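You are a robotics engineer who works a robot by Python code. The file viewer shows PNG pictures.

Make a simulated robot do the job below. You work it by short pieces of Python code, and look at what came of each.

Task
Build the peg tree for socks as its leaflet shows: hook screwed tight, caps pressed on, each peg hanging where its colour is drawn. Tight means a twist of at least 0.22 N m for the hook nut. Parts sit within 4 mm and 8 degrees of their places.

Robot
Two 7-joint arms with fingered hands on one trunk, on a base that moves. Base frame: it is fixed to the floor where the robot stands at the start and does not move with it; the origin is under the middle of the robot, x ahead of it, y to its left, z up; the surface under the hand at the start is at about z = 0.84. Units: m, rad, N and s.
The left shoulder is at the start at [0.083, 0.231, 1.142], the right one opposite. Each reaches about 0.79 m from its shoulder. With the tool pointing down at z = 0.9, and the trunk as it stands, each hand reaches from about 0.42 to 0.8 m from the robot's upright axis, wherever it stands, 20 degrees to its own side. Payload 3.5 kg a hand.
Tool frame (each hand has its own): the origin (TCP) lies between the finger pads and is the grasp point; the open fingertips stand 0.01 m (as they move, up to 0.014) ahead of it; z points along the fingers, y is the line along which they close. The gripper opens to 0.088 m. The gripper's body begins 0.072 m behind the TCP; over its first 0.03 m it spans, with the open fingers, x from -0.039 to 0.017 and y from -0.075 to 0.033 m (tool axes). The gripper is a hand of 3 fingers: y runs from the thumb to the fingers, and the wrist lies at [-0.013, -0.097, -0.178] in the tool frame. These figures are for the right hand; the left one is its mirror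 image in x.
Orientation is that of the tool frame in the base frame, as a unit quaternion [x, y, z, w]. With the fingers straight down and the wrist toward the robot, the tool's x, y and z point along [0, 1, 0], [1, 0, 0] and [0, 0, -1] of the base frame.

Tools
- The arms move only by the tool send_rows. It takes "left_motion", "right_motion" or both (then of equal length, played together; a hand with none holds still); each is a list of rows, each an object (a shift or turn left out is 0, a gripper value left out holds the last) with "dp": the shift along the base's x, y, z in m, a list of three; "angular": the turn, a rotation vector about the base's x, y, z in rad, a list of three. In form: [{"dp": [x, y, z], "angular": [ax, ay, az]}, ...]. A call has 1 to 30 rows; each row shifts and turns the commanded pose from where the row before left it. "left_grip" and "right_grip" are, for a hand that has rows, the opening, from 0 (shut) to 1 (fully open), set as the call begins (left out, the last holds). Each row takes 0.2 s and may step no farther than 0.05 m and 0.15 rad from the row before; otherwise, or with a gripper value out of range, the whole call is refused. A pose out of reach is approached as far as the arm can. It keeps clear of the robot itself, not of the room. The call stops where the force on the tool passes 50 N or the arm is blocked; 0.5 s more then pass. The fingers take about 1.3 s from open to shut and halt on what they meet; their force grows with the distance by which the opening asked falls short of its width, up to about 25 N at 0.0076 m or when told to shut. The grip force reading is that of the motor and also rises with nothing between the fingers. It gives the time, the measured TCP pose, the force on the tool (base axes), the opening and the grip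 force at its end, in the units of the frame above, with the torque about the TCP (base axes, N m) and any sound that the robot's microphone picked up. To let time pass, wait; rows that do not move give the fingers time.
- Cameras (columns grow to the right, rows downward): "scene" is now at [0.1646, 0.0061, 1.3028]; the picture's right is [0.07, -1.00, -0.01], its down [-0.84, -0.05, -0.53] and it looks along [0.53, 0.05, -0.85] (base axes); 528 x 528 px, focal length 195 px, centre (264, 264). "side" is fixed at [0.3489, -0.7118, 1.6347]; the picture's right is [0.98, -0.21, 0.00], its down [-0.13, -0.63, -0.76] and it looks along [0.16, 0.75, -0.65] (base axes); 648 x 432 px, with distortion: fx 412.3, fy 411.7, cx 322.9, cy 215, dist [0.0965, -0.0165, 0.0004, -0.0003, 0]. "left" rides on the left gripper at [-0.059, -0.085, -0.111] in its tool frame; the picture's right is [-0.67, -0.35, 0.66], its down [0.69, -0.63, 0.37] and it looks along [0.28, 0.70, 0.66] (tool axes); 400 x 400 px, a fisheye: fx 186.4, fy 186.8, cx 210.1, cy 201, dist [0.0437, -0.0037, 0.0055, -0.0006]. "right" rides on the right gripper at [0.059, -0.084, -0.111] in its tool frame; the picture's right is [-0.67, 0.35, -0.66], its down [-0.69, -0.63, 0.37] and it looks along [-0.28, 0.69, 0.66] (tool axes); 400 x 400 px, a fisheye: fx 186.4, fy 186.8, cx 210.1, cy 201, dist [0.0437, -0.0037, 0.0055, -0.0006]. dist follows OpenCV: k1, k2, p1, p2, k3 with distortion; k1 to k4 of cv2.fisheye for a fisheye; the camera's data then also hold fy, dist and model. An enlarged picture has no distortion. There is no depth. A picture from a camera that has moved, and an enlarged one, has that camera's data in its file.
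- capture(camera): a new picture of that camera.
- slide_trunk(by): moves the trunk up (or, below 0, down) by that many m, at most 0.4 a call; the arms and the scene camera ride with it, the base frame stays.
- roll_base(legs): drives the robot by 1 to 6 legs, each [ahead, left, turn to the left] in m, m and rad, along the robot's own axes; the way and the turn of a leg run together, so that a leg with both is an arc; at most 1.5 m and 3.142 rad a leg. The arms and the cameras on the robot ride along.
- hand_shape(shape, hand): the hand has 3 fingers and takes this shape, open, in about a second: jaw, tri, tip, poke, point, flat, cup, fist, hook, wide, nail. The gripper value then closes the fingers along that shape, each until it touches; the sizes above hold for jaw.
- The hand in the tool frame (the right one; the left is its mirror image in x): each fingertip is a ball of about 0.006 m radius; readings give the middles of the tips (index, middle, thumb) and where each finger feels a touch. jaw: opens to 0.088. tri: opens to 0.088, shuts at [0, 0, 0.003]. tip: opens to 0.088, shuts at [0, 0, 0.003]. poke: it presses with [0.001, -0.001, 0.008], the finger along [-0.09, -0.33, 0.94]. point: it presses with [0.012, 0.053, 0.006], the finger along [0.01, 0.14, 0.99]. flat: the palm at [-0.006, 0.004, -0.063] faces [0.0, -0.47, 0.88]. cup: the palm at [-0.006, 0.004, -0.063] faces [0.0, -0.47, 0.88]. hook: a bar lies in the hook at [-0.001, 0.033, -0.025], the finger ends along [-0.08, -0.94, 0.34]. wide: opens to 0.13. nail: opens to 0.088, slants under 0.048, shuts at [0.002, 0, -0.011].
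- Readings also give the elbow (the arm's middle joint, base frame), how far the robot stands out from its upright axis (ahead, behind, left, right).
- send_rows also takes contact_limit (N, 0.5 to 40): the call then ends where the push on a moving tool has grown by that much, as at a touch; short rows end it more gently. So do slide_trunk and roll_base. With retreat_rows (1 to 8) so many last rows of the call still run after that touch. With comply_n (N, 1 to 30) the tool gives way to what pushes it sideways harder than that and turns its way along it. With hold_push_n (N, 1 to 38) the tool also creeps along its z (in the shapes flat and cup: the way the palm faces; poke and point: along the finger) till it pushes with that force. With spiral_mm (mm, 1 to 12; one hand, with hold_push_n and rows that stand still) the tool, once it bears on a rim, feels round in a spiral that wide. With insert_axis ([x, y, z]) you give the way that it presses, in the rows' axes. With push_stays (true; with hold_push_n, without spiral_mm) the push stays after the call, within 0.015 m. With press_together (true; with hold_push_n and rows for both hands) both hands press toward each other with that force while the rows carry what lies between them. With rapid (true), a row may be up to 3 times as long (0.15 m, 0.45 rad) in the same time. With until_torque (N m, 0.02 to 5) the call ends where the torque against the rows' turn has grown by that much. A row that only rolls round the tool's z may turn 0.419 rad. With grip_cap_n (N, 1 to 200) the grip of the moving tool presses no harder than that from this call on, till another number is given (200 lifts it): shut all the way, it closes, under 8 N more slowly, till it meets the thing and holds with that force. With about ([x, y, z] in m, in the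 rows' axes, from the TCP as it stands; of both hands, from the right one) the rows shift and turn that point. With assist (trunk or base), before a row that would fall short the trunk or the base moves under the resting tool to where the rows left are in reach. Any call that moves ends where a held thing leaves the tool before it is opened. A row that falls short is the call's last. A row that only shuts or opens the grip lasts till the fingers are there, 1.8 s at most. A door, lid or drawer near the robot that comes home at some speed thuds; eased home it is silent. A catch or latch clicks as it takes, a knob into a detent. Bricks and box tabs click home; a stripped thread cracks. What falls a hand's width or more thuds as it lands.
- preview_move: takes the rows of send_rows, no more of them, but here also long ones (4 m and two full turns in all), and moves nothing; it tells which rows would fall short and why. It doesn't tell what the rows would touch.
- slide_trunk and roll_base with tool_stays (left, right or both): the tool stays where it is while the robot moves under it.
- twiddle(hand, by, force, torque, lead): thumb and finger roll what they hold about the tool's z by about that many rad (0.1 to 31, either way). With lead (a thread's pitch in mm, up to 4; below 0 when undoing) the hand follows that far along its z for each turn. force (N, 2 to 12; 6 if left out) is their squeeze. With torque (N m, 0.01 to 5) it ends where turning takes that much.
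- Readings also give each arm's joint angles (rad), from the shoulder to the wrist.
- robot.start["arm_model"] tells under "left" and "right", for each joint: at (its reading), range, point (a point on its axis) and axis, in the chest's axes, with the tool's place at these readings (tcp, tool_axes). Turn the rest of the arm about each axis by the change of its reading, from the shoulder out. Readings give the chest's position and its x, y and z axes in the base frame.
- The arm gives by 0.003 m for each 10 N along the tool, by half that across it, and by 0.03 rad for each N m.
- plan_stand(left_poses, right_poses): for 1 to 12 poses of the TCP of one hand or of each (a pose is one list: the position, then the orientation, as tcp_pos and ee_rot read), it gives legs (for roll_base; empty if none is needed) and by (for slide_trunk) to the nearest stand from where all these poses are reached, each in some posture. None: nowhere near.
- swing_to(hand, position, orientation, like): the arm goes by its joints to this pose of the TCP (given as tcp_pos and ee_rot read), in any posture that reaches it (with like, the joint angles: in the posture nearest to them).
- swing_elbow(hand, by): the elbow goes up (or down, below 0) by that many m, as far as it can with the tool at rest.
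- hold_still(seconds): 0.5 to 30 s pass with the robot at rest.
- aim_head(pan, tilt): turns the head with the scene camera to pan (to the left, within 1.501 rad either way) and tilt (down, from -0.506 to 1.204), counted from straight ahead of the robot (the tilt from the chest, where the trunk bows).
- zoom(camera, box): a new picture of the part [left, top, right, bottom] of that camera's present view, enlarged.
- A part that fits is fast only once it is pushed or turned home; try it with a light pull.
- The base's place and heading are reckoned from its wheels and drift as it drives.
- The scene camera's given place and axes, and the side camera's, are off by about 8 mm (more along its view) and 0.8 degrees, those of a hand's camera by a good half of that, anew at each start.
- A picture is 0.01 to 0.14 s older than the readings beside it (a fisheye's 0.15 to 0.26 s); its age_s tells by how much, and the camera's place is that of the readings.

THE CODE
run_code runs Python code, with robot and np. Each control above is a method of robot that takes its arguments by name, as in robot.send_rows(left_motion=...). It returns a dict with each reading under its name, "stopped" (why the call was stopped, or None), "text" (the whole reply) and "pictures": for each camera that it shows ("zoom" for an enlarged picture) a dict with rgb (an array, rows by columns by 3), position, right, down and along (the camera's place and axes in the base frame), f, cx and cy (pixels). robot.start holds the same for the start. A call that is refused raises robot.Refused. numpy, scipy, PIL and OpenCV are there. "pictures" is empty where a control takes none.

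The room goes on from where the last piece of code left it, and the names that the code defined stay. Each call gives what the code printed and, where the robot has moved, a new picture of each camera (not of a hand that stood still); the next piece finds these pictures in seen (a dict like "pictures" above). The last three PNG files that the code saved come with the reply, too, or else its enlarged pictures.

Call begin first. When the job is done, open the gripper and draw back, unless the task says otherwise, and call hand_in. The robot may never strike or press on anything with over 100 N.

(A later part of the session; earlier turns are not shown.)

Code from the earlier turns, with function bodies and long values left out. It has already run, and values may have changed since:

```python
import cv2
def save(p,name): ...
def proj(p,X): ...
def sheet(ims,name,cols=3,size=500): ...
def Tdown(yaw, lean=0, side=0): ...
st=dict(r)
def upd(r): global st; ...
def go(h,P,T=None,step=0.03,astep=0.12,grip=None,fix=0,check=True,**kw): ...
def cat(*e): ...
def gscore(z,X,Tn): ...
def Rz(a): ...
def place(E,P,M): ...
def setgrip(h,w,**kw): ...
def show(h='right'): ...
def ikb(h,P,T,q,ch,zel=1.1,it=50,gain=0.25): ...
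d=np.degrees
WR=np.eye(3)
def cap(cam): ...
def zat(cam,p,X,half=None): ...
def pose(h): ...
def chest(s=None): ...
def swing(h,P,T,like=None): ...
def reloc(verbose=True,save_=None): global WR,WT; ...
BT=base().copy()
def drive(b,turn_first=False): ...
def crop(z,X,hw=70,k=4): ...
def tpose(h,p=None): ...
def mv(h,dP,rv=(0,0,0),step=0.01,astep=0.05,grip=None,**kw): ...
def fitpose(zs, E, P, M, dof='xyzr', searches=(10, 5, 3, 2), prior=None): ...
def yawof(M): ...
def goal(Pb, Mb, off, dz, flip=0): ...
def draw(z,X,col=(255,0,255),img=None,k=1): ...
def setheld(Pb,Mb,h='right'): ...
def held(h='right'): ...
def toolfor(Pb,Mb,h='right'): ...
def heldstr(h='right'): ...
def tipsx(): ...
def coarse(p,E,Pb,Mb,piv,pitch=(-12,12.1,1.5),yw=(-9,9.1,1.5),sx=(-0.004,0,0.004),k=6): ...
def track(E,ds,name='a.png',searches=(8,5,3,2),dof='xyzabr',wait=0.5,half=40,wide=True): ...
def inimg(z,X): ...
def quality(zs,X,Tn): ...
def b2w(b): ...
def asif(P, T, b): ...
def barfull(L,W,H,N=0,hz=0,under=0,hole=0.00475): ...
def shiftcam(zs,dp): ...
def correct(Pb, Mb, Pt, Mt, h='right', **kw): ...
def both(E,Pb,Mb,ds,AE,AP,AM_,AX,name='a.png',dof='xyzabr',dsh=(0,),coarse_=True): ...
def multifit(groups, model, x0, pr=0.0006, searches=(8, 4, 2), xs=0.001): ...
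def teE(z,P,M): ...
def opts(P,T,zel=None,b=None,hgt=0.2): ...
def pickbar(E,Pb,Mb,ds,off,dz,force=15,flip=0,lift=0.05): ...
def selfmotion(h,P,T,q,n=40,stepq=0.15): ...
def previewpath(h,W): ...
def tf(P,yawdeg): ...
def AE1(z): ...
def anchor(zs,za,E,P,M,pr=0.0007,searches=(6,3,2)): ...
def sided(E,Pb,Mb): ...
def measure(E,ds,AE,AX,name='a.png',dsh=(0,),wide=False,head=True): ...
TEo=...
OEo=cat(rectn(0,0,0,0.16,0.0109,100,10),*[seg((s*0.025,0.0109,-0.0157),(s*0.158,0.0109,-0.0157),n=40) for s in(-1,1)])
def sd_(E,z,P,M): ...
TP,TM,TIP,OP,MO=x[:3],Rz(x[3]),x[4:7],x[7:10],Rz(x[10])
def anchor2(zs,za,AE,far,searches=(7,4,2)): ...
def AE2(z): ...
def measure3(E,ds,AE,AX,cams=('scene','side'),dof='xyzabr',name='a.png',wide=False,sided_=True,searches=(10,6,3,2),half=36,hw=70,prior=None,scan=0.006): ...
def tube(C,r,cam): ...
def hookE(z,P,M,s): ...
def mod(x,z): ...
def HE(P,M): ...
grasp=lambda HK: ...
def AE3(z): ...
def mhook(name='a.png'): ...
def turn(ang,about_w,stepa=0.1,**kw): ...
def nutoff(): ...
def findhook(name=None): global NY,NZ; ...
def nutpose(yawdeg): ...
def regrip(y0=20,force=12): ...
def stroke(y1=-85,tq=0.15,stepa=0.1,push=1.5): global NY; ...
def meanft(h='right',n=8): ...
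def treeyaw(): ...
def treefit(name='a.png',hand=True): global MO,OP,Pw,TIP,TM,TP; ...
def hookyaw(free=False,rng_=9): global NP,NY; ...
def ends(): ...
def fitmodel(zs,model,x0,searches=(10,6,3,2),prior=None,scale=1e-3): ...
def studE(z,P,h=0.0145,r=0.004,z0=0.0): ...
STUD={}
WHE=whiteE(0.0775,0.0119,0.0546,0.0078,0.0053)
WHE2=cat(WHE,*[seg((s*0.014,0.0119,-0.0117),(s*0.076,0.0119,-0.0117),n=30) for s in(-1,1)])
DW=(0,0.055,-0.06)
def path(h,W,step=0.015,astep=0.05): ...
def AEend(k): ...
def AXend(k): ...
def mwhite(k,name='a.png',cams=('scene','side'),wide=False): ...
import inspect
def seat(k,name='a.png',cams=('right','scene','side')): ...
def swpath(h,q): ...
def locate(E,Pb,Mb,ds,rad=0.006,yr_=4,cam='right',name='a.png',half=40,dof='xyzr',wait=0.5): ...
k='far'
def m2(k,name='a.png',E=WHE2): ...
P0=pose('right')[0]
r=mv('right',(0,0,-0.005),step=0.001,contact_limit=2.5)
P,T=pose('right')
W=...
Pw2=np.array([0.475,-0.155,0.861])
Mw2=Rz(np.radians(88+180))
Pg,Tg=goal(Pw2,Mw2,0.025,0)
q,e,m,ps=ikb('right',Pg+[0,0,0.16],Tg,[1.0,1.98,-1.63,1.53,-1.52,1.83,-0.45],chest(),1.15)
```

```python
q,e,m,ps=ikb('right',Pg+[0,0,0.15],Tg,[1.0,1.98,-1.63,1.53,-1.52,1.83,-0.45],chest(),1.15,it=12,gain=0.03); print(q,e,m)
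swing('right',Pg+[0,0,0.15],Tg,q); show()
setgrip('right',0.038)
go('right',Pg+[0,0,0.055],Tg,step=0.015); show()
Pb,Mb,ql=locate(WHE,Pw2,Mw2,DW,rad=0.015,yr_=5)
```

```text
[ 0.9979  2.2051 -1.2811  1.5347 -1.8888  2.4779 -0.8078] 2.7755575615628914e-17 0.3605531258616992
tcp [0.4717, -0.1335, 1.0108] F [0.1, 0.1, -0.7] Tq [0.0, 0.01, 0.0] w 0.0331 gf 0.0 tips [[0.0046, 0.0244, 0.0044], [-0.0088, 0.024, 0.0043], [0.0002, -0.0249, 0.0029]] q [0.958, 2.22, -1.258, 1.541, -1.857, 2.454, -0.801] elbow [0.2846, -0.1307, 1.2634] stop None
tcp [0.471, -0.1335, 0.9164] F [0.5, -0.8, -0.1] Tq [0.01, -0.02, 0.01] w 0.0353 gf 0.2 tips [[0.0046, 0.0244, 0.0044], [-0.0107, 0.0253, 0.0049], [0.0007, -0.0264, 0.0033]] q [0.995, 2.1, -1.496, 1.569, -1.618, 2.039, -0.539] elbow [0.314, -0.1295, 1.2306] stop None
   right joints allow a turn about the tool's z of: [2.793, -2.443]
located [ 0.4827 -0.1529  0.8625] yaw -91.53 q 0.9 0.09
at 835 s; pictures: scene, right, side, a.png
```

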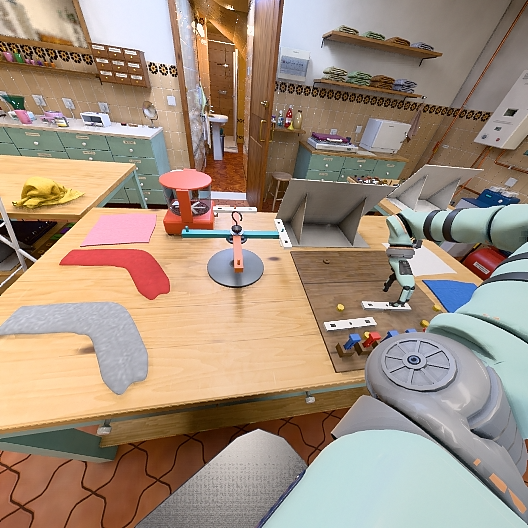

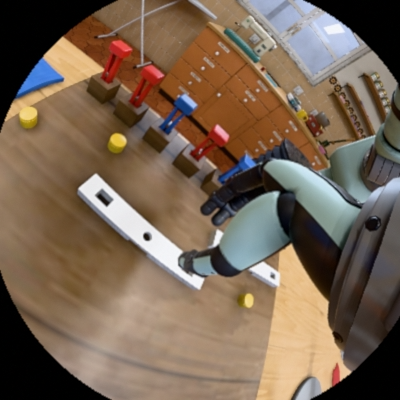

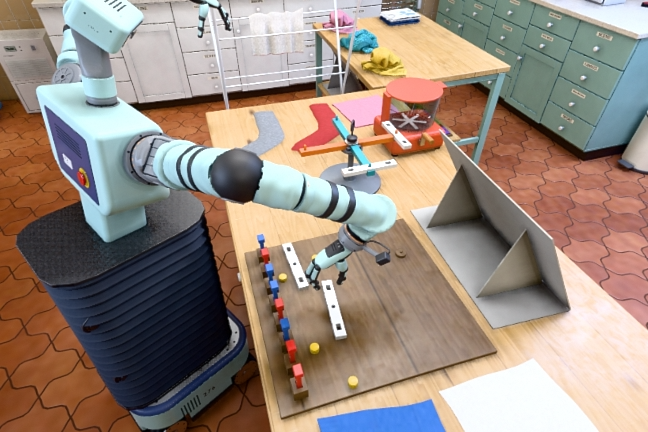

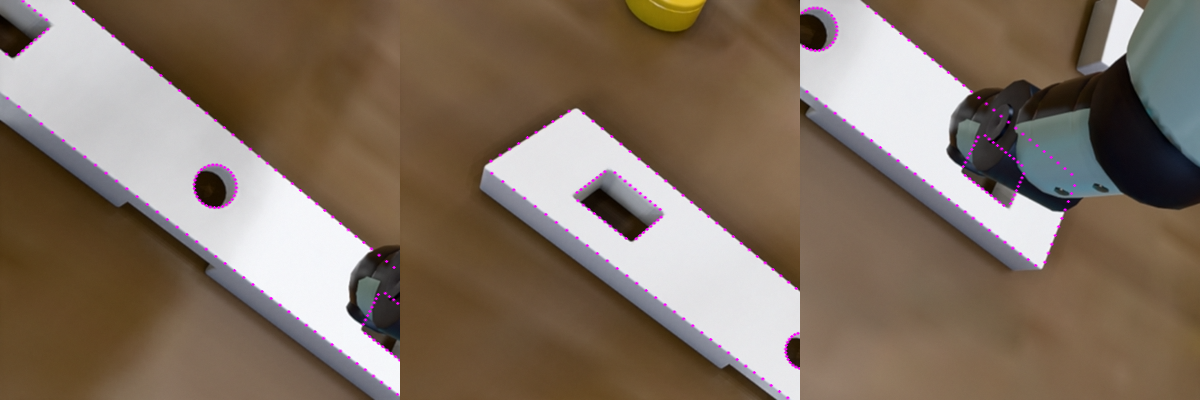

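```python
PEGV=[]
p=cap('right'); zs=[zat('right',p,(0.375,y,0.89),45) for y in(-0.30,-0.25,-0.20,-0.15)]+[zat('right',p,(0.42,-0.245,0.856),34),zat('right',p,(0.475,-0.33,0.856),34)]
PEGV.append(zs); sheet([z['rgb'] for z in zs],'b.png',cols=3)
pickbar(WHE,Pb,Mb,DW[:2],0.025,-0.0015,force=13)
track(WHE2,DW); show()
```

```text
located [ 0.4824 -0.1542  0.8609] yaw -91.57 q 0.95 0.16
at grasp (array([ 0.1,  1.1, -1.1]), array([ 0.13,  0.2 , -0.04]))
(5.3 14.5 3.8) (-9.0 15.1 3.7) (-0.4 -17.0 1.8) gf 12.8
held off [25.  -1.3 -1.5] rot [ 0.07  2.17 -0.5 ] {'inl': 0.23, 'n': 209, 'med': 0.25} at [ 0.4843 -0.1531  0.9104] tilt [ 0.09 -2.31] yaw -92.19
tcp [0.4782, -0.1329, 0.9083] F [0.0, -0.9, 1.0] Tq [0.01, 0.0, 0.01] w 0.0187 gf 13.2 tips [[0.0056, 0.0143, 0.0023], [-0.009, 0.0151, 0.0037], [-0.0004, -0.017, 0.0018]] q [0.962, 2.063, -1.47, 1.531, -1.618, 2.035, -0.552] elbow [0.3224, -0.1291, 1.2248] stop None
   left_mean force: [-0.22, 0.18, 0.01]
   right_mean force: [-0.03, -0.19, -0.23]
   right_touch: [[0.0057, 0.0112, 0.0029], [-0.0091, 0.0102, 0.0025], [-0.0003, -0.0129, 0.0014]]
at 844 s; pictures: scene, right, side, b.png, a.png
```

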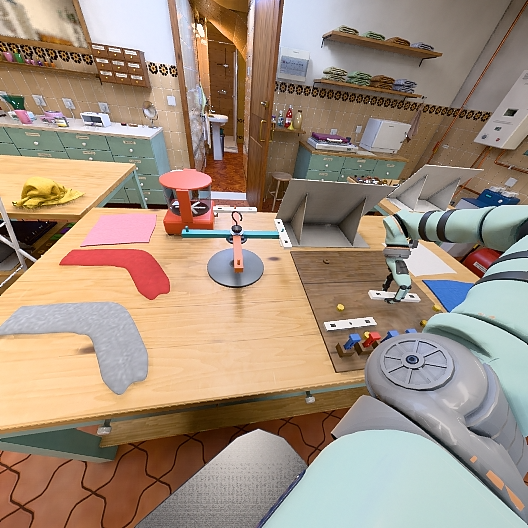

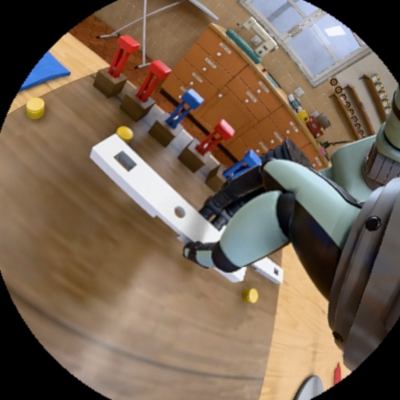

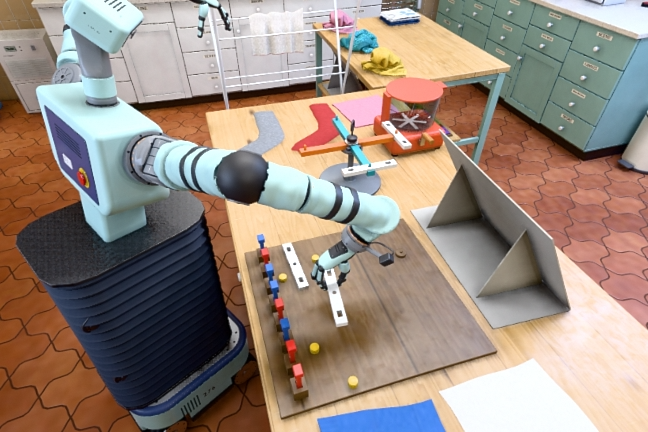

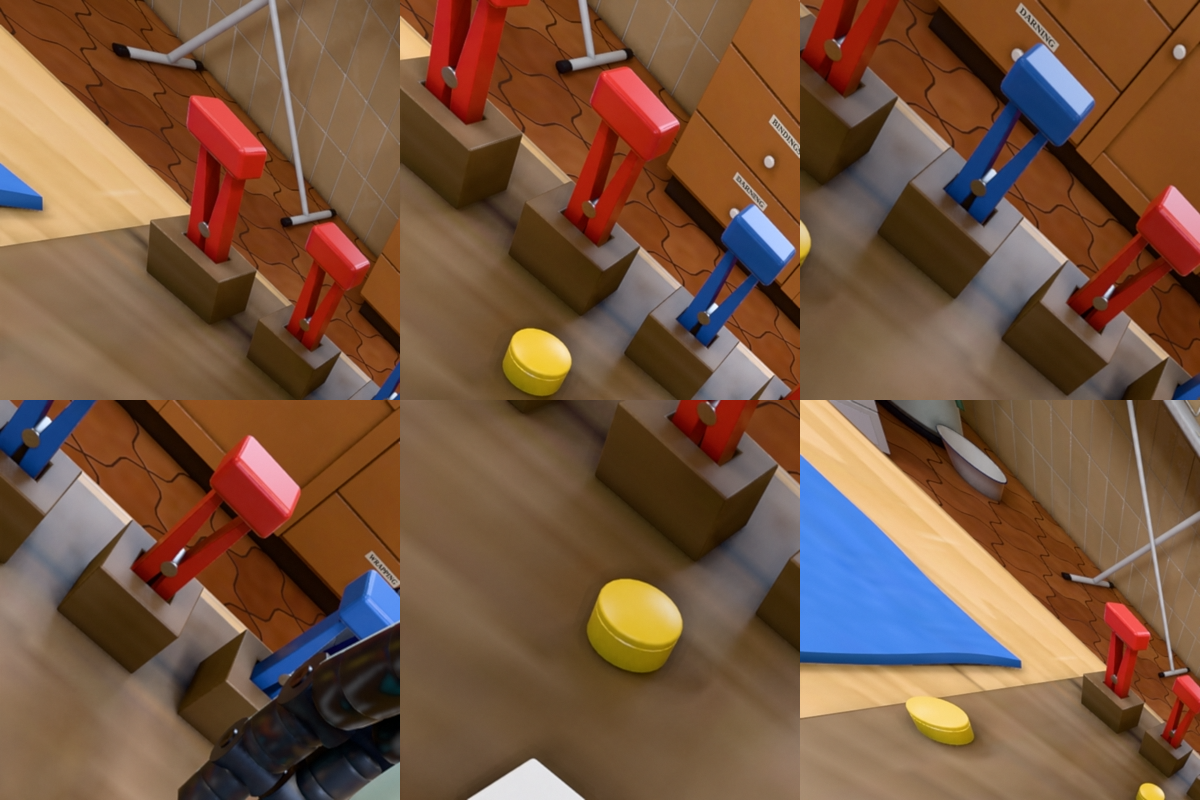

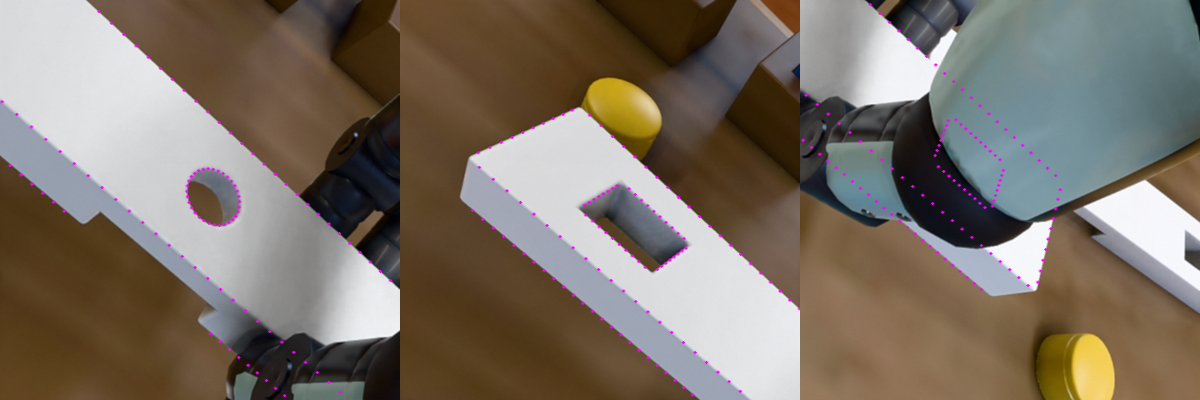

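```python
k='L'; Mt=Rz(ends()[k][1]+np.pi); print(d(yawof(Mt)))
W=[tf((0.49,-0.13,0.99),-185),tf((0.50,0.05,1.06),-205),tf((0.51,0.28,1.09),-235),tf((0.58,0.46,1.09),-260),toolfor(STUD[k]+[0,0,0.085],Mt)]
print(previewpath('right',W))
for P,T in W: print(np.round(P,3)); opts(P,T,zel=1.15)
```

```text
-176.09342009981705
right hand would fall short: row 9 (row 9: the arm is stretched; short by 0.004 m and 0.0 rad; another posture of the arm reaches the last pose; with assist the robot looks for a place from which the rows are in reach)
[ 0.491 -0.105  0.988]
   0.43 [ 0.83  2.13 -1.14  1.55 -1.75  2.35 -0.58] [ 0.32 -0.12  1.25]
[0.509 0.073 1.058]
   0.43 [ 1.73  1.9  -1.5   1.65 -1.62  2.43  0.29] [ 0.37 -0.11  1.22]
   0.41 [ 1.19  1.89 -0.94  1.64 -1.62  2.46  0.28] [ 0.37 -0.11  1.21]
[0.53  0.296 1.088]
   0.72 [ 1.78  1.48 -1.34  1.59 -1.22  1.73  1.51] [ 0.44 -0.01  1.22]
   0.12 [-0.78  2.44  0.97  1.39 -0.81  1.62  1.27] [0.4  0.02 1.28]
[0.604 0.466 1.088]
   0.76 [ 1.93  0.97 -1.51  1.02 -1.21  1.45  1.95] [0.47 0.15 1.23]
   0.41 [ 1.69  0.89 -0.98  1.02  2.45 -1.69 -0.14] [0.48 0.15 1.17]
   0.13 [ 2.32  0.81 -2.44  1.01 -2.72 -1.27 -0.84] [0.43 0.19 1.3 ]
   -0.09 [1.5  0.32 0.32 1.01 2.64 2.74 1.14] [0.44 0.26 1.09]
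[0.672 0.475 1.071]
   0.06 [ 1.89  0.62 -1.47  0.26 -1.34  1.73  1.59] [0.45 0.25 1.19]
   0.05 [1.84 0.39 1.03 0.25 2.31 2.04 1.32] [0.45 0.26 1.19]
   0.05 [ 1.82  0.58 -0.83  0.25  2.29 -1.83 -0.42] [0.45 0.25 1.19]
   0.05 [ 1.98  0.58 -2.31  0.25 -2.61 -1.67 -0.62] [0.45 0.25 1.2 ]
at 844 s; pictures: scene, side
```

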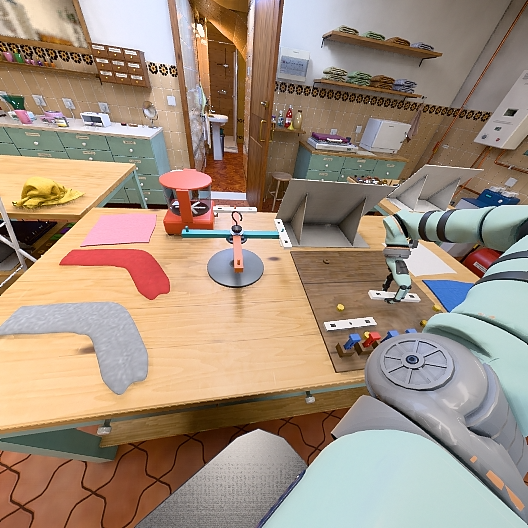

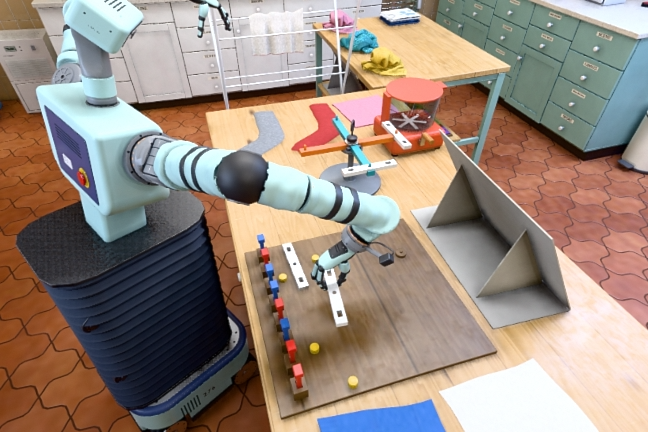

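```python
BL=np.array([-0.02,0.38,0.60]); print('clear',0.3246-0.9963*BL[0]-0.0855*BL[1]-0.273)
opts(*toolfor(STUD[k]+[0,0,0.085],Mt),zel=1.15,b=BL); opts(*toolfor(STUD[k]+[0,0,0.008],Mt),zel=1.15,b=BL)
path('right',[tf((0.49,-0.13,0.99),-185),tf((0.50,0.05,1.06),-205),tf((0.51,0.27,1.10),-235)])
drive(BL); reloc(); print(held()[0])
```

```text
clear 0.03903599999999996
   0.71 [ 1.85  1.18 -1.57  0.94 -1.18  1.52  1.74] [0.47 0.21 1.22]
   0.37 [ 1.55  1.1  -0.88  0.93  2.49 -1.79 -0.26] [0.48 0.21 1.16]
   0.09 [ 2.21  1.04 -2.46  0.93 -2.77 -1.37 -0.88] [0.45 0.24 1.28]
   -0.07 [1.41 0.57 0.41 0.92 2.63 2.77 0.98] [0.47 0.32 1.09]
   0.61 [ 1.79  1.18 -1.74  1.03 -0.96  1.28  1.73] [0.47 0.2  1.2 ]
   0.31 [ 1.51  1.16 -1.16  1.03  2.55 -1.47 -0.48] [0.48 0.19 1.15]
   0.09 [ 2.11  1.04 -2.48  1.02 -2.76 -1.18 -1.06] [0.46 0.24 1.25]
   -0.40 [1.27 0.45 0.54 1.02 2.59 2.66 0.96] [0.45 0.33 1.03]
   q [1.044, 2.131, -1.293, 1.56, -1.854, 2.421, -0.618] elbow z 1.2411
   q [1.253, 1.906, -1.014, 1.646, -1.621, 2.456, 0.283] elbow z 1.2168
   q [1.478, 1.443, -0.871, 1.595, -1.449, 1.923, 1.548] elbow z 1.1816
reloc mm,deg [ 0.3 -0.2] -0.07 {'inl': 0.2, 'n': 1690, 'med': 0.38} base [-0.0161  0.3823  0.5934]
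[0.5072 0.3991 1.0999]
at 856 s; pictures: scene, right, left, side, 2123_zoom.png, 2124_zoom.png, 2125_zoom.png
```

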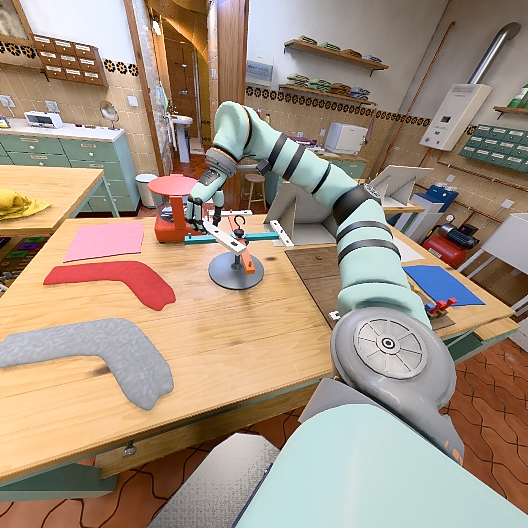

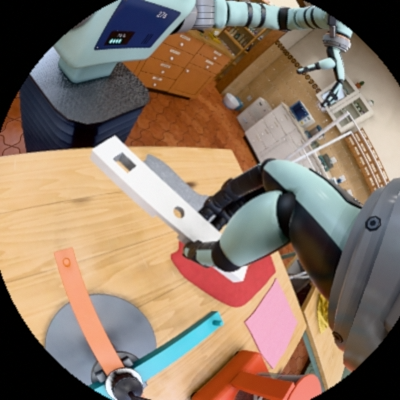

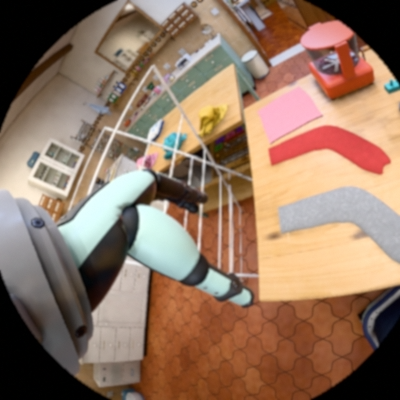

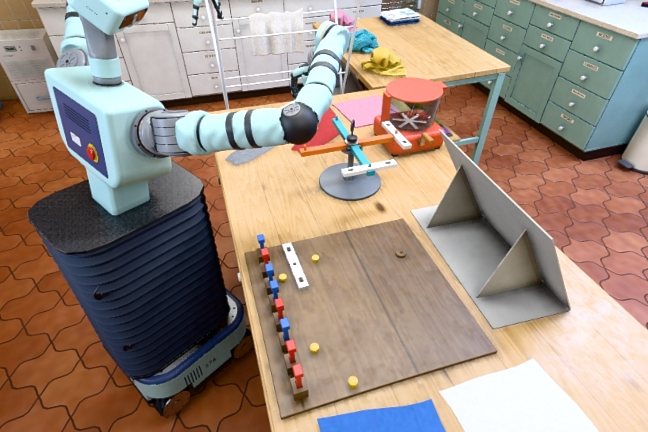

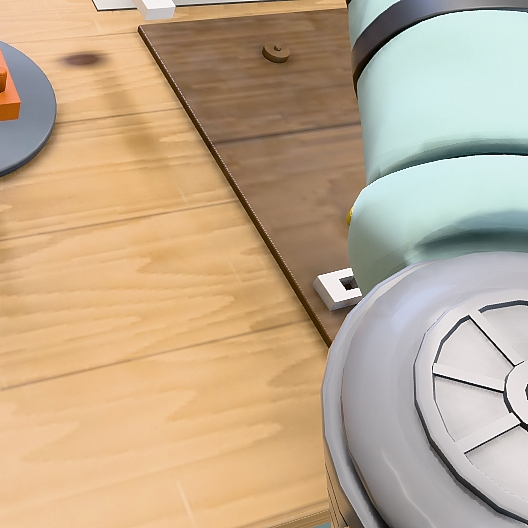

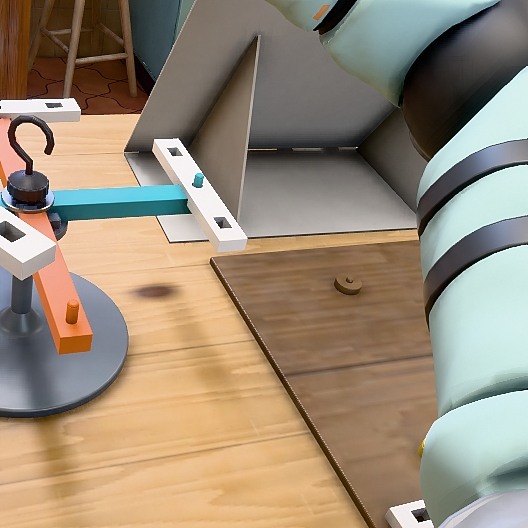

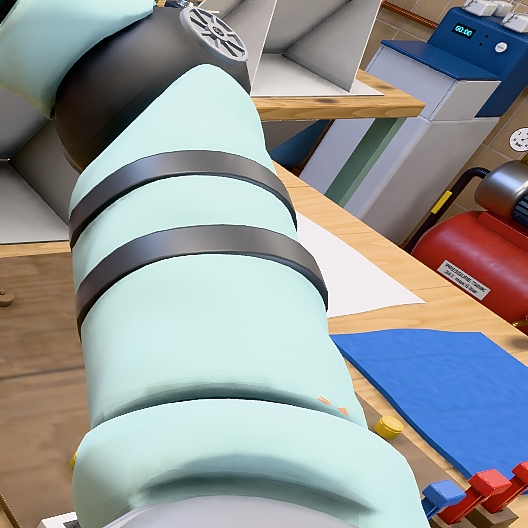

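```python
print(pose('left')[0])
path('right',[tf((0.58,0.47,1.09),-260),toolfor(STUD[k]+[0,0,0.08],Mt)])
upd(robot.swing_elbow(hand='right',by=0.02))
go('right',*toolfor(STUD[k]+[0,0,0.048],Mt),step=0.01); show()
Pb,Mb=mwhite(k,wide=True)
```

```text
[0.2923 0.7734 1.2244]
   q [1.524, 1.262, -0.904, 1.34, -1.604, 1.7, 1.96] elbow z 1.1704
   q [1.571, 1.147, -0.97, 1.011, -1.658, 1.705, 1.833] elbow z 1.1709
tcp [0.6717, 0.4711, 1.0347] F [-0.4, -0.9, -0.5] Tq [0.01, 0.0, -0.02] w 0.0171 gf 12.8 tips [[0.0056, 0.0143, 0.0023], [-0.0083, 0.0141, 0.0037], [0.0007, -0.0175, 0.003]] q [1.573, 1.194, -1.129, 1.066, -1.48, 1.555, 1.852] elbow [0.4817, 0.1832, 1.1718] stop None
   right_touch: [[0.0066, 0.011, 0.0028], [-0.0087, 0.0107, 0.004], [-0.0001, -0.0132, 0.0038]]
   right joints allow a turn about the tool's z of: [0.698, -0.349]
anchor [ 0.4  1.7 -0.2] 0.74 scene [-0.4 -2.4 -1. ] 0.65 side [-0.2 -0.3 -0.6] 0.95 
  held off [25.2 -1.  -1.5] rot [ 1.05  2.19 -1.39] q 0.62 [0.24, 0.46] dh [ 0.  -0.2  0.3] | at [0.647  0.4724 1.0374] tilt [0.27 0.87] yaw -177.1
  rel [-0.4  0.1 48.6]
at 862 s; pictures: scene, right, side, a.png
```

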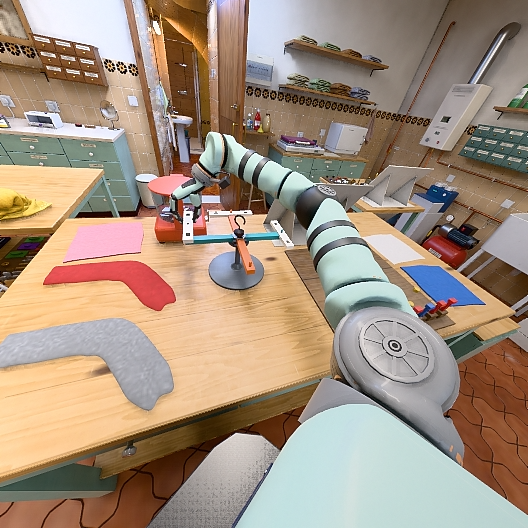

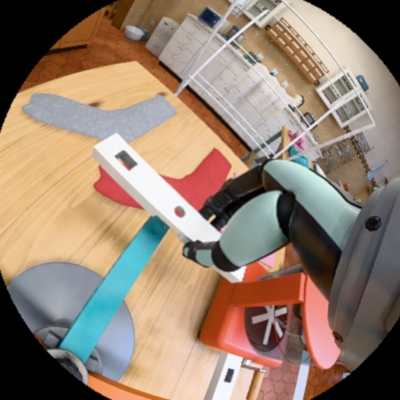

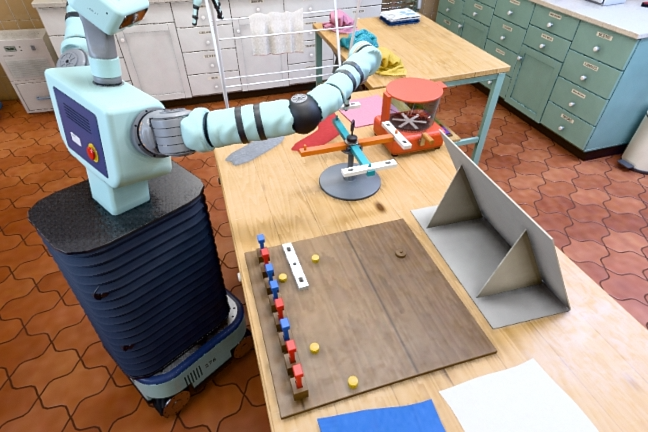

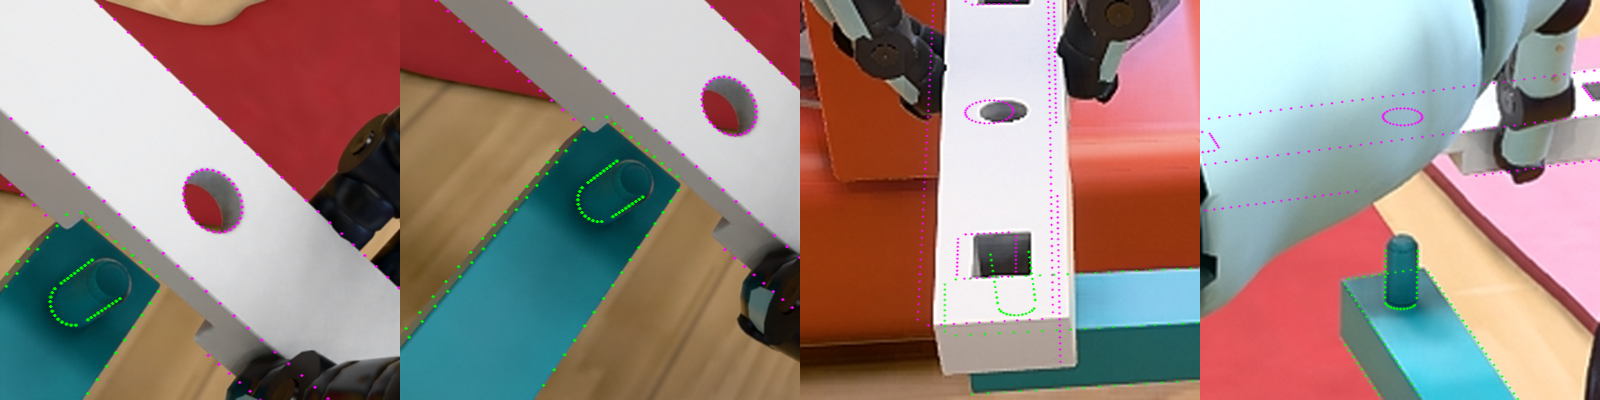

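```python
def AEall(k):
    A1=AEend(k)
    def AE(z):
        parts=[A1(z)]
        for kk in (('near',) if k!='near' else ('L','R')):
            E,Pc,Mc=(TEo,TP,TM) if kk in'LR' else (OEo,OP,MO); X,Tn=sd_(E,z,Pc,Mc); m=(X-TP)@(STUD[kk]-TP)>0.03*0.145; parts.append((X[m],Tn[m]))
        return cat(*parts)
    return AE
def m3(k,name='a.png',cams=('scene','side'),E=WHE2,hand=True):
    upd(robot.hold_still(seconds=0.5)); Pb,Mb=held(); AE=AEend(k); zc=[]; s=''; Es=sided(E,Pb,Mb)
    p=cap('right'); zh=[zat('right',p,Pb+d_*Mb[:,0],36) for d_ in DW[:2]]; zha=[zat('right',p,X,36) for X in AXend(k)]
    d1,q1=anchor2(zh,zha,AE,False); s=f'anchor {np.round(d1*1e3,1)} {q1}'
    for cam in cams:
        p=cap(cam); z=zat(cam,p,(Pb+STUD[k])/2); za=[z]+([zat(cam,p,TP-0.05*MO[:,0])] if cam=='scene' else [])
        d2,q2=anchor2([z],za,AEall(k) if cam=='scene' else AE,True); s+=f' {cam} {np.round(d2*1e3,1)} {q2}'; zc.append(z)
    Ph,Mh,_=fitpose(zh,Es,Pb+d1,Mb,'xyzabr',searches=(10,6,3,2)); setheld(Ph-d1,Mh)
    g=np.arange(-0.003,0.0031,0.001); G=[Ph+[a,b,c] for a in g for b in g for c in g]
    P0=G[int(np.argmax([sum(gscore(z,*place(Es(z),P,Mh)).mean() for z in zc) for P in G]))]
    Pc,Mc,_=fitpose(zc,Es,P0,Mh,'xyz',searches=(4,3,2))
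    Xh=lambda z:place(Es(z),Ph,Mh); Xc=lambda z:place(Es(z),Pc,Mc)
    print(s,'\n hand rel',np.round((Ph-STUD[k])*1e3,1),'q',quality(zh,*Xh(zh[0])),'tilt',np.round(np.degrees(Mh[:2,2]),2),'yaw',round(d(yawof(Mh)),2),'| cams rel',np.round((Pc-STUD[k])*1e3,1),'q',[float(quality([z],*Xc(z))) for z in zc])
    sheet([draw(z,AE(z)[0],(0,255,0),draw(z,Xh(z)[0])) for z in zha[:1]]+[cv2.resize((lambda z:draw(z,AE(z)[0],(0,255,0),draw(z,Xc(z)[0])))(crop(z,(STUD[k]+Pb)/2,90,3)),(400,400)) for z in zc],name,cols=4)
    return Ph,Mh,Pc
correct(Pb,Mb,STUD[k]+[0,0,0.029],Mt,step=0.004,contact_limit=3); print(st['stopped'])
Pb,Mb,Pc=m3(k)
```

```text
None
anchor [0.7 1.9 0.4] 0.66 scene [-0.8  1.6 -0.9] 0.8 side [-1.5  1.3  1.8] 0.79 
 hand rel [ 0.2 -0.4 27.4] q 0.9 tilt [-1.96 -1.05] yaw -175.62 | cams rel [-4.2 -0.  30.2] q [0.96, 0.36]
at 864 s; pictures: scene, right, side, a.png
```

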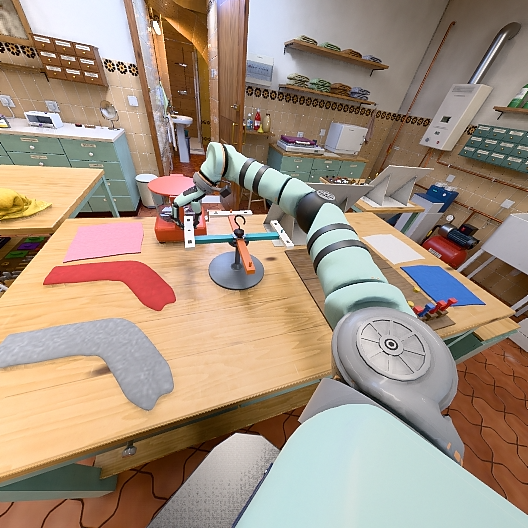

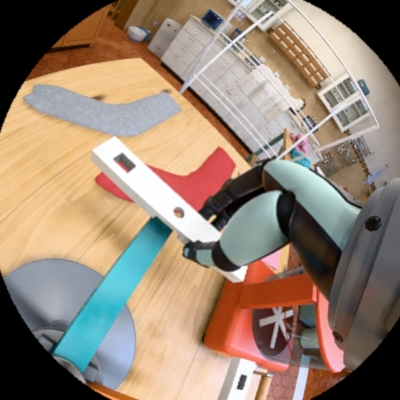

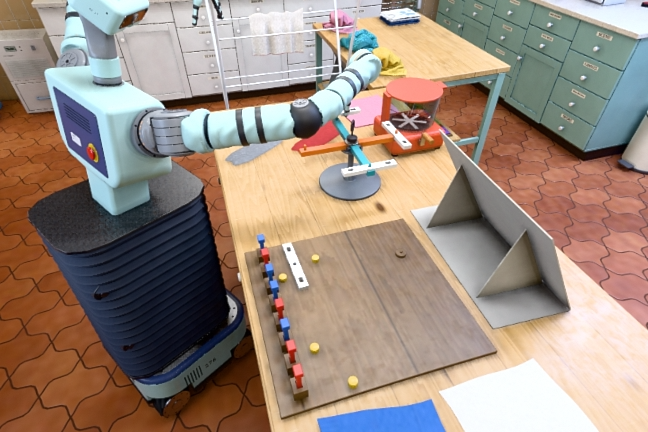

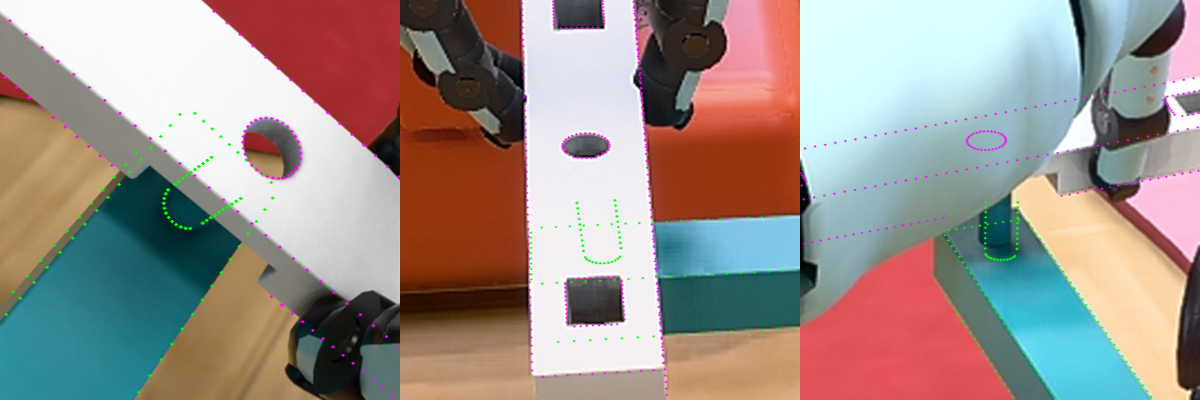

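```python
P0=pose('right')[0]
r=mv('right',(0,0,-0.021),step=0.0015,contact_limit=2.5); print(r['stopped']); 
print(np.round((pose('right')[0]-P0)*1e3,1)); show()
Pb,Mb,Pc=m3(k,cams=('scene',))
```

```text
None
[ -0.1  -1.1 -19.5]
tcp [0.6709, 0.4693, 0.9961] F [1.8, 0.1, 0.6] Tq [0.0, 0.0, -0.03] w 0.0168 gf 12.8 tips [[0.0056, 0.0143, 0.0023], [-0.01, 0.0142, 0.0027], [-0.0003, -0.0175, 0.0023]] q [1.48, 1.189, -1.108, 1.103, -1.449, 1.464, 1.84] elbow [0.4821, 0.1774, 1.1496] stop None
   right_touch: [[0.0066, 0.0106, 0.0029], [-0.0106, 0.0117, 0.0029], [-0.0005, -0.0131, 0.0028]]
   right joints allow a turn about the tool's z of: [0.698, -0.524]
anchor [1.  0.1 1.4] 0.49 scene [-0.7  1.6 -0.8] 0.84 
 hand rel [-0.1 -1.   7.4] q 0.89 tilt [-1.56 -1.18] yaw -173.51 | cams rel [-3.8 -0.4 10.9] q [0.79]
at 868 s; pictures: scene, right, side, a.png
```

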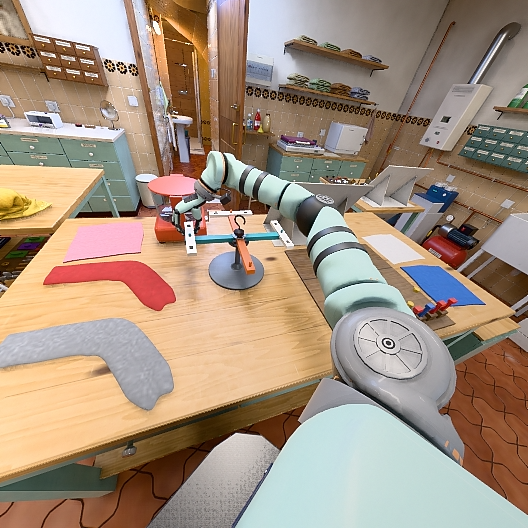

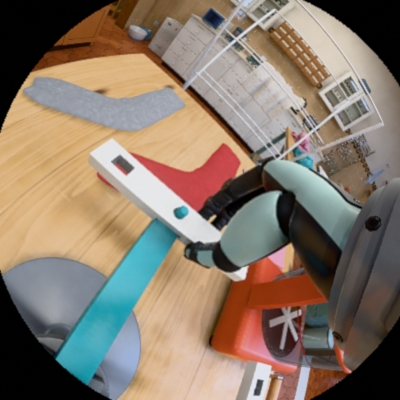

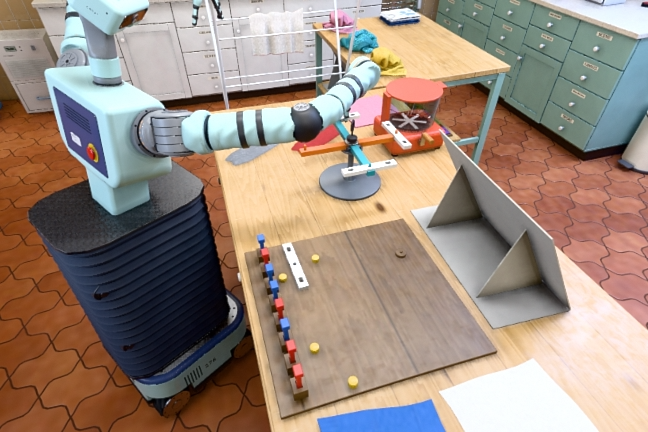

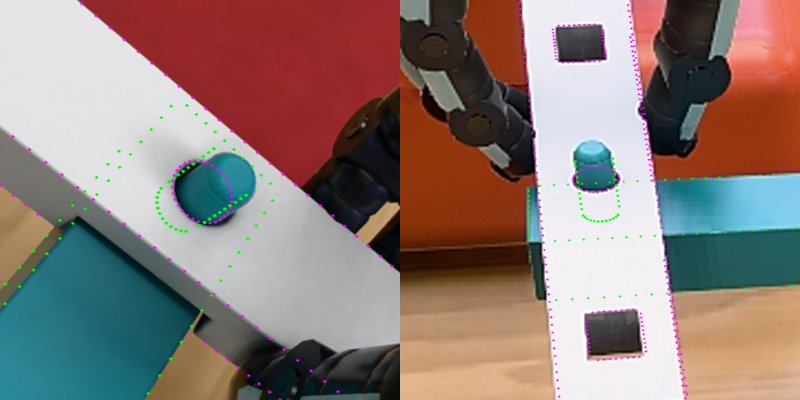

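```python
P0=pose('right')[0]
r=mv('right',(0.0005,0.0005,-0.002),step=0.0007,contact_limit=2.0); print(r['stopped'],np.round((pose('right')[0]-P0)*1e3,1))
setgrip('right',0.036); show()
mv('right',(0,0,0.035),step=0.006,contact_limit=3); print(st['stopped'])
seat('L')
```

```text
None [-0.5  1.  -3.1]
tcp [0.6705, 0.4697, 0.9931] F [0.9, 0.6, -0.9] Tq [0.02, 0.0, 0.01] w 0.0336 gf 0.1 tips [[0.0058, 0.0235, 0.004], [-0.01, 0.0238, 0.0039], [0.0, -0.0246, 0.0032]] q [1.475, 1.187, -1.108, 1.1, -1.447, 1.461, 1.836] elbow [0.4813, 0.1791, 1.1455] stop None
   left_mean force: [-0.2, 0.02, 0.02]
   right_mean force: [-0.27, -0.24, 0.31]
   right joints allow a turn about the tool's z of: [0.698, -0.524]
None
at 873 s; pictures: scene, right, side, a.png
```

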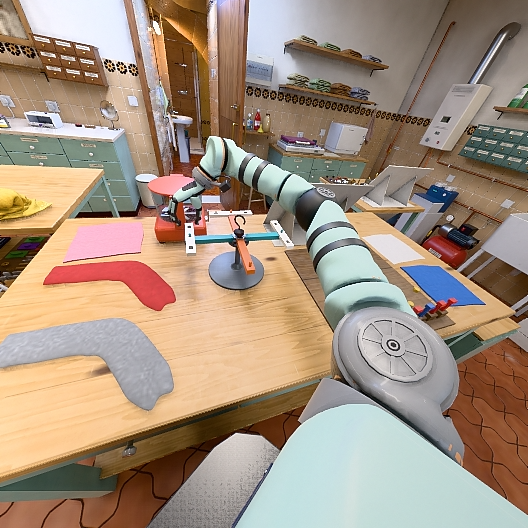

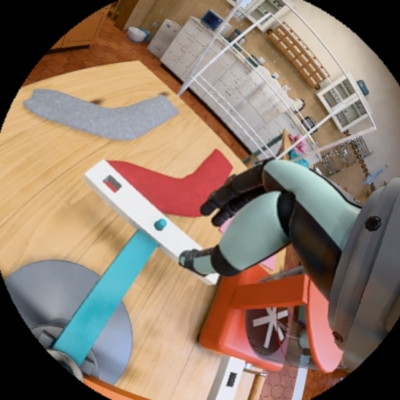

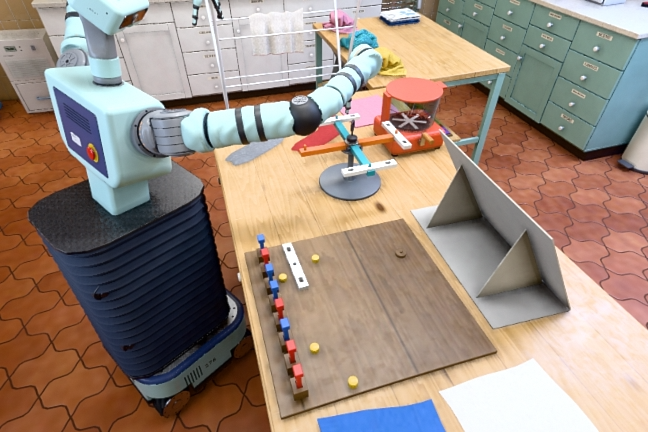

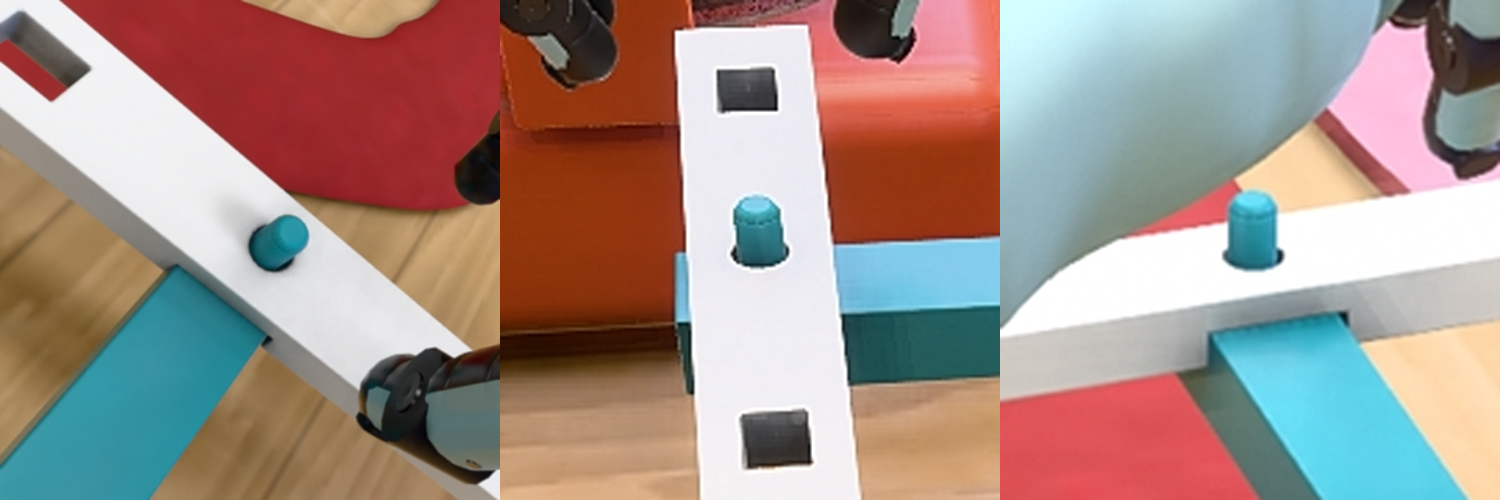

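```python
def handgrid(cam='scene',name='a.png',axis='y',half=44):
    P,T=tpose('right'); z=zat(cam,cap(cam),P-0.045*T[:,2],half); z=crop(z,P-0.045*T[:,2],220,2); im=z['rgb'].copy()
    a=T[:,1] if axis=='y' else T[:,0]
    for y in np.arange(-0.08,0.061,0.01):
        u=proj(z,P+y*a+0.01*T[:,2]); v=proj(z,P+y*a-0.11*T[:,2]); cv2.line(im,tuple(np.int32(u)),tuple(np.int32(v)),(0,255,0) if abs(y)>1e-6 else (255,0,255),1); cv2.putText(im,'%d'%round(y*1e3),tuple(np.int32(u)+[-10,14]),0,0.45,(0,0,255),1)
    for zz in np.arange(-0.11,0.011,0.01):
        u=proj(z,P-0.08*a+zz*T[:,2]); v=proj(z,P+0.06*a+zz*T[:,2]); cv2.line(im,tuple(np.int32(u)),tuple(np.int32(v)),(0,255,0) if abs(zz)>1e-6 else (255,0,255),1); cv2.putText(im,'%d'%round(zz*1e3),tuple(np.int32(v)+[-30,0]),0,0.45,(0,0,255),1)
    save(im,name); print('view dir in tool',np.round(T.T@(P-z['position'])/np.linalg.norm(P-z['position']),2))
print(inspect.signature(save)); handgrid()
```

```text
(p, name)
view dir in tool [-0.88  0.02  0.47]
at 873 s; pictures: a.png
```

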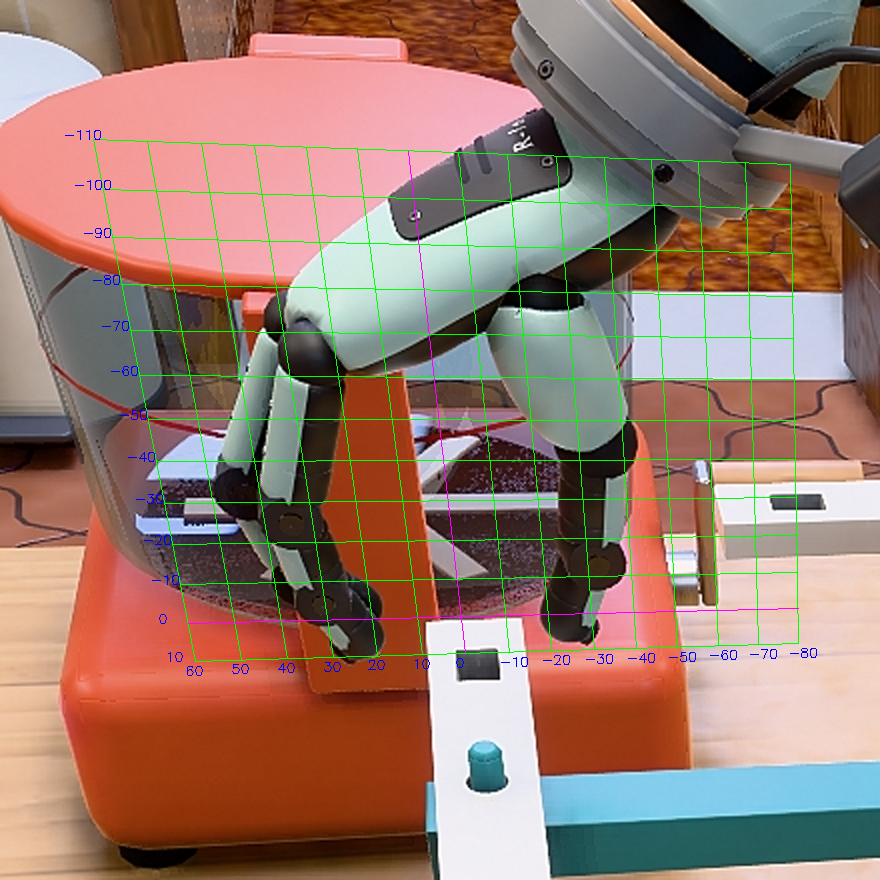

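```python
P,T=pose('right')
path('right',[(P+[0,0,0.05],T),((0.60,0.47,1.10),Tdown(np.radians(-258))),((0.52,0.38,1.11),Tdown(np.radians(-232)))],step=0.02)
drive(BT); reloc()
path('right',[((0.50,0.10,1.05),Tdown(np.radians(-200))),((0.46,0.03,0.975),Tdown(np.radians(-175)))],step=0.02)
upd(robot.hold_still(seconds=0.5)); p=cap('right'); zs=[zat('right',p,(0.355,y,0.895),36) for y in(0.04,-0.01,-0.06,-0.11,-0.16,-0.21)]
PEGV.append(zs); sheet([z['rgb'] for z in zs],'b.png',cols=3)
```

```text
q [1.663, 1.187, -1.141, 1.005, -1.499, 1.655, 1.803] elbow z 1.1874
   q [1.649, 1.337, -1.082, 1.379, -1.475, 1.618, 1.936] elbow z 1.1981
   q [1.578, 1.602, -1.023, 1.663, -1.312, 1.869, 1.473] elbow z 1.2109
reloc mm,deg [-0.1 -1. ] -0.06 {'inl': 0.21, 'n': 1768, 'med': 0.31} base [-0.0062  0.2675  0.5535]
   q [1.393, 1.885, -1.145, 1.763, -1.497, 2.304, 0.387] elbow z 1.2195
   q [1.227, 2.023, -1.253, 1.963, -1.669, 2.238, -0.106] elbow z 1.2291
at 887 s; pictures: scene, right, left, side, b.png
```

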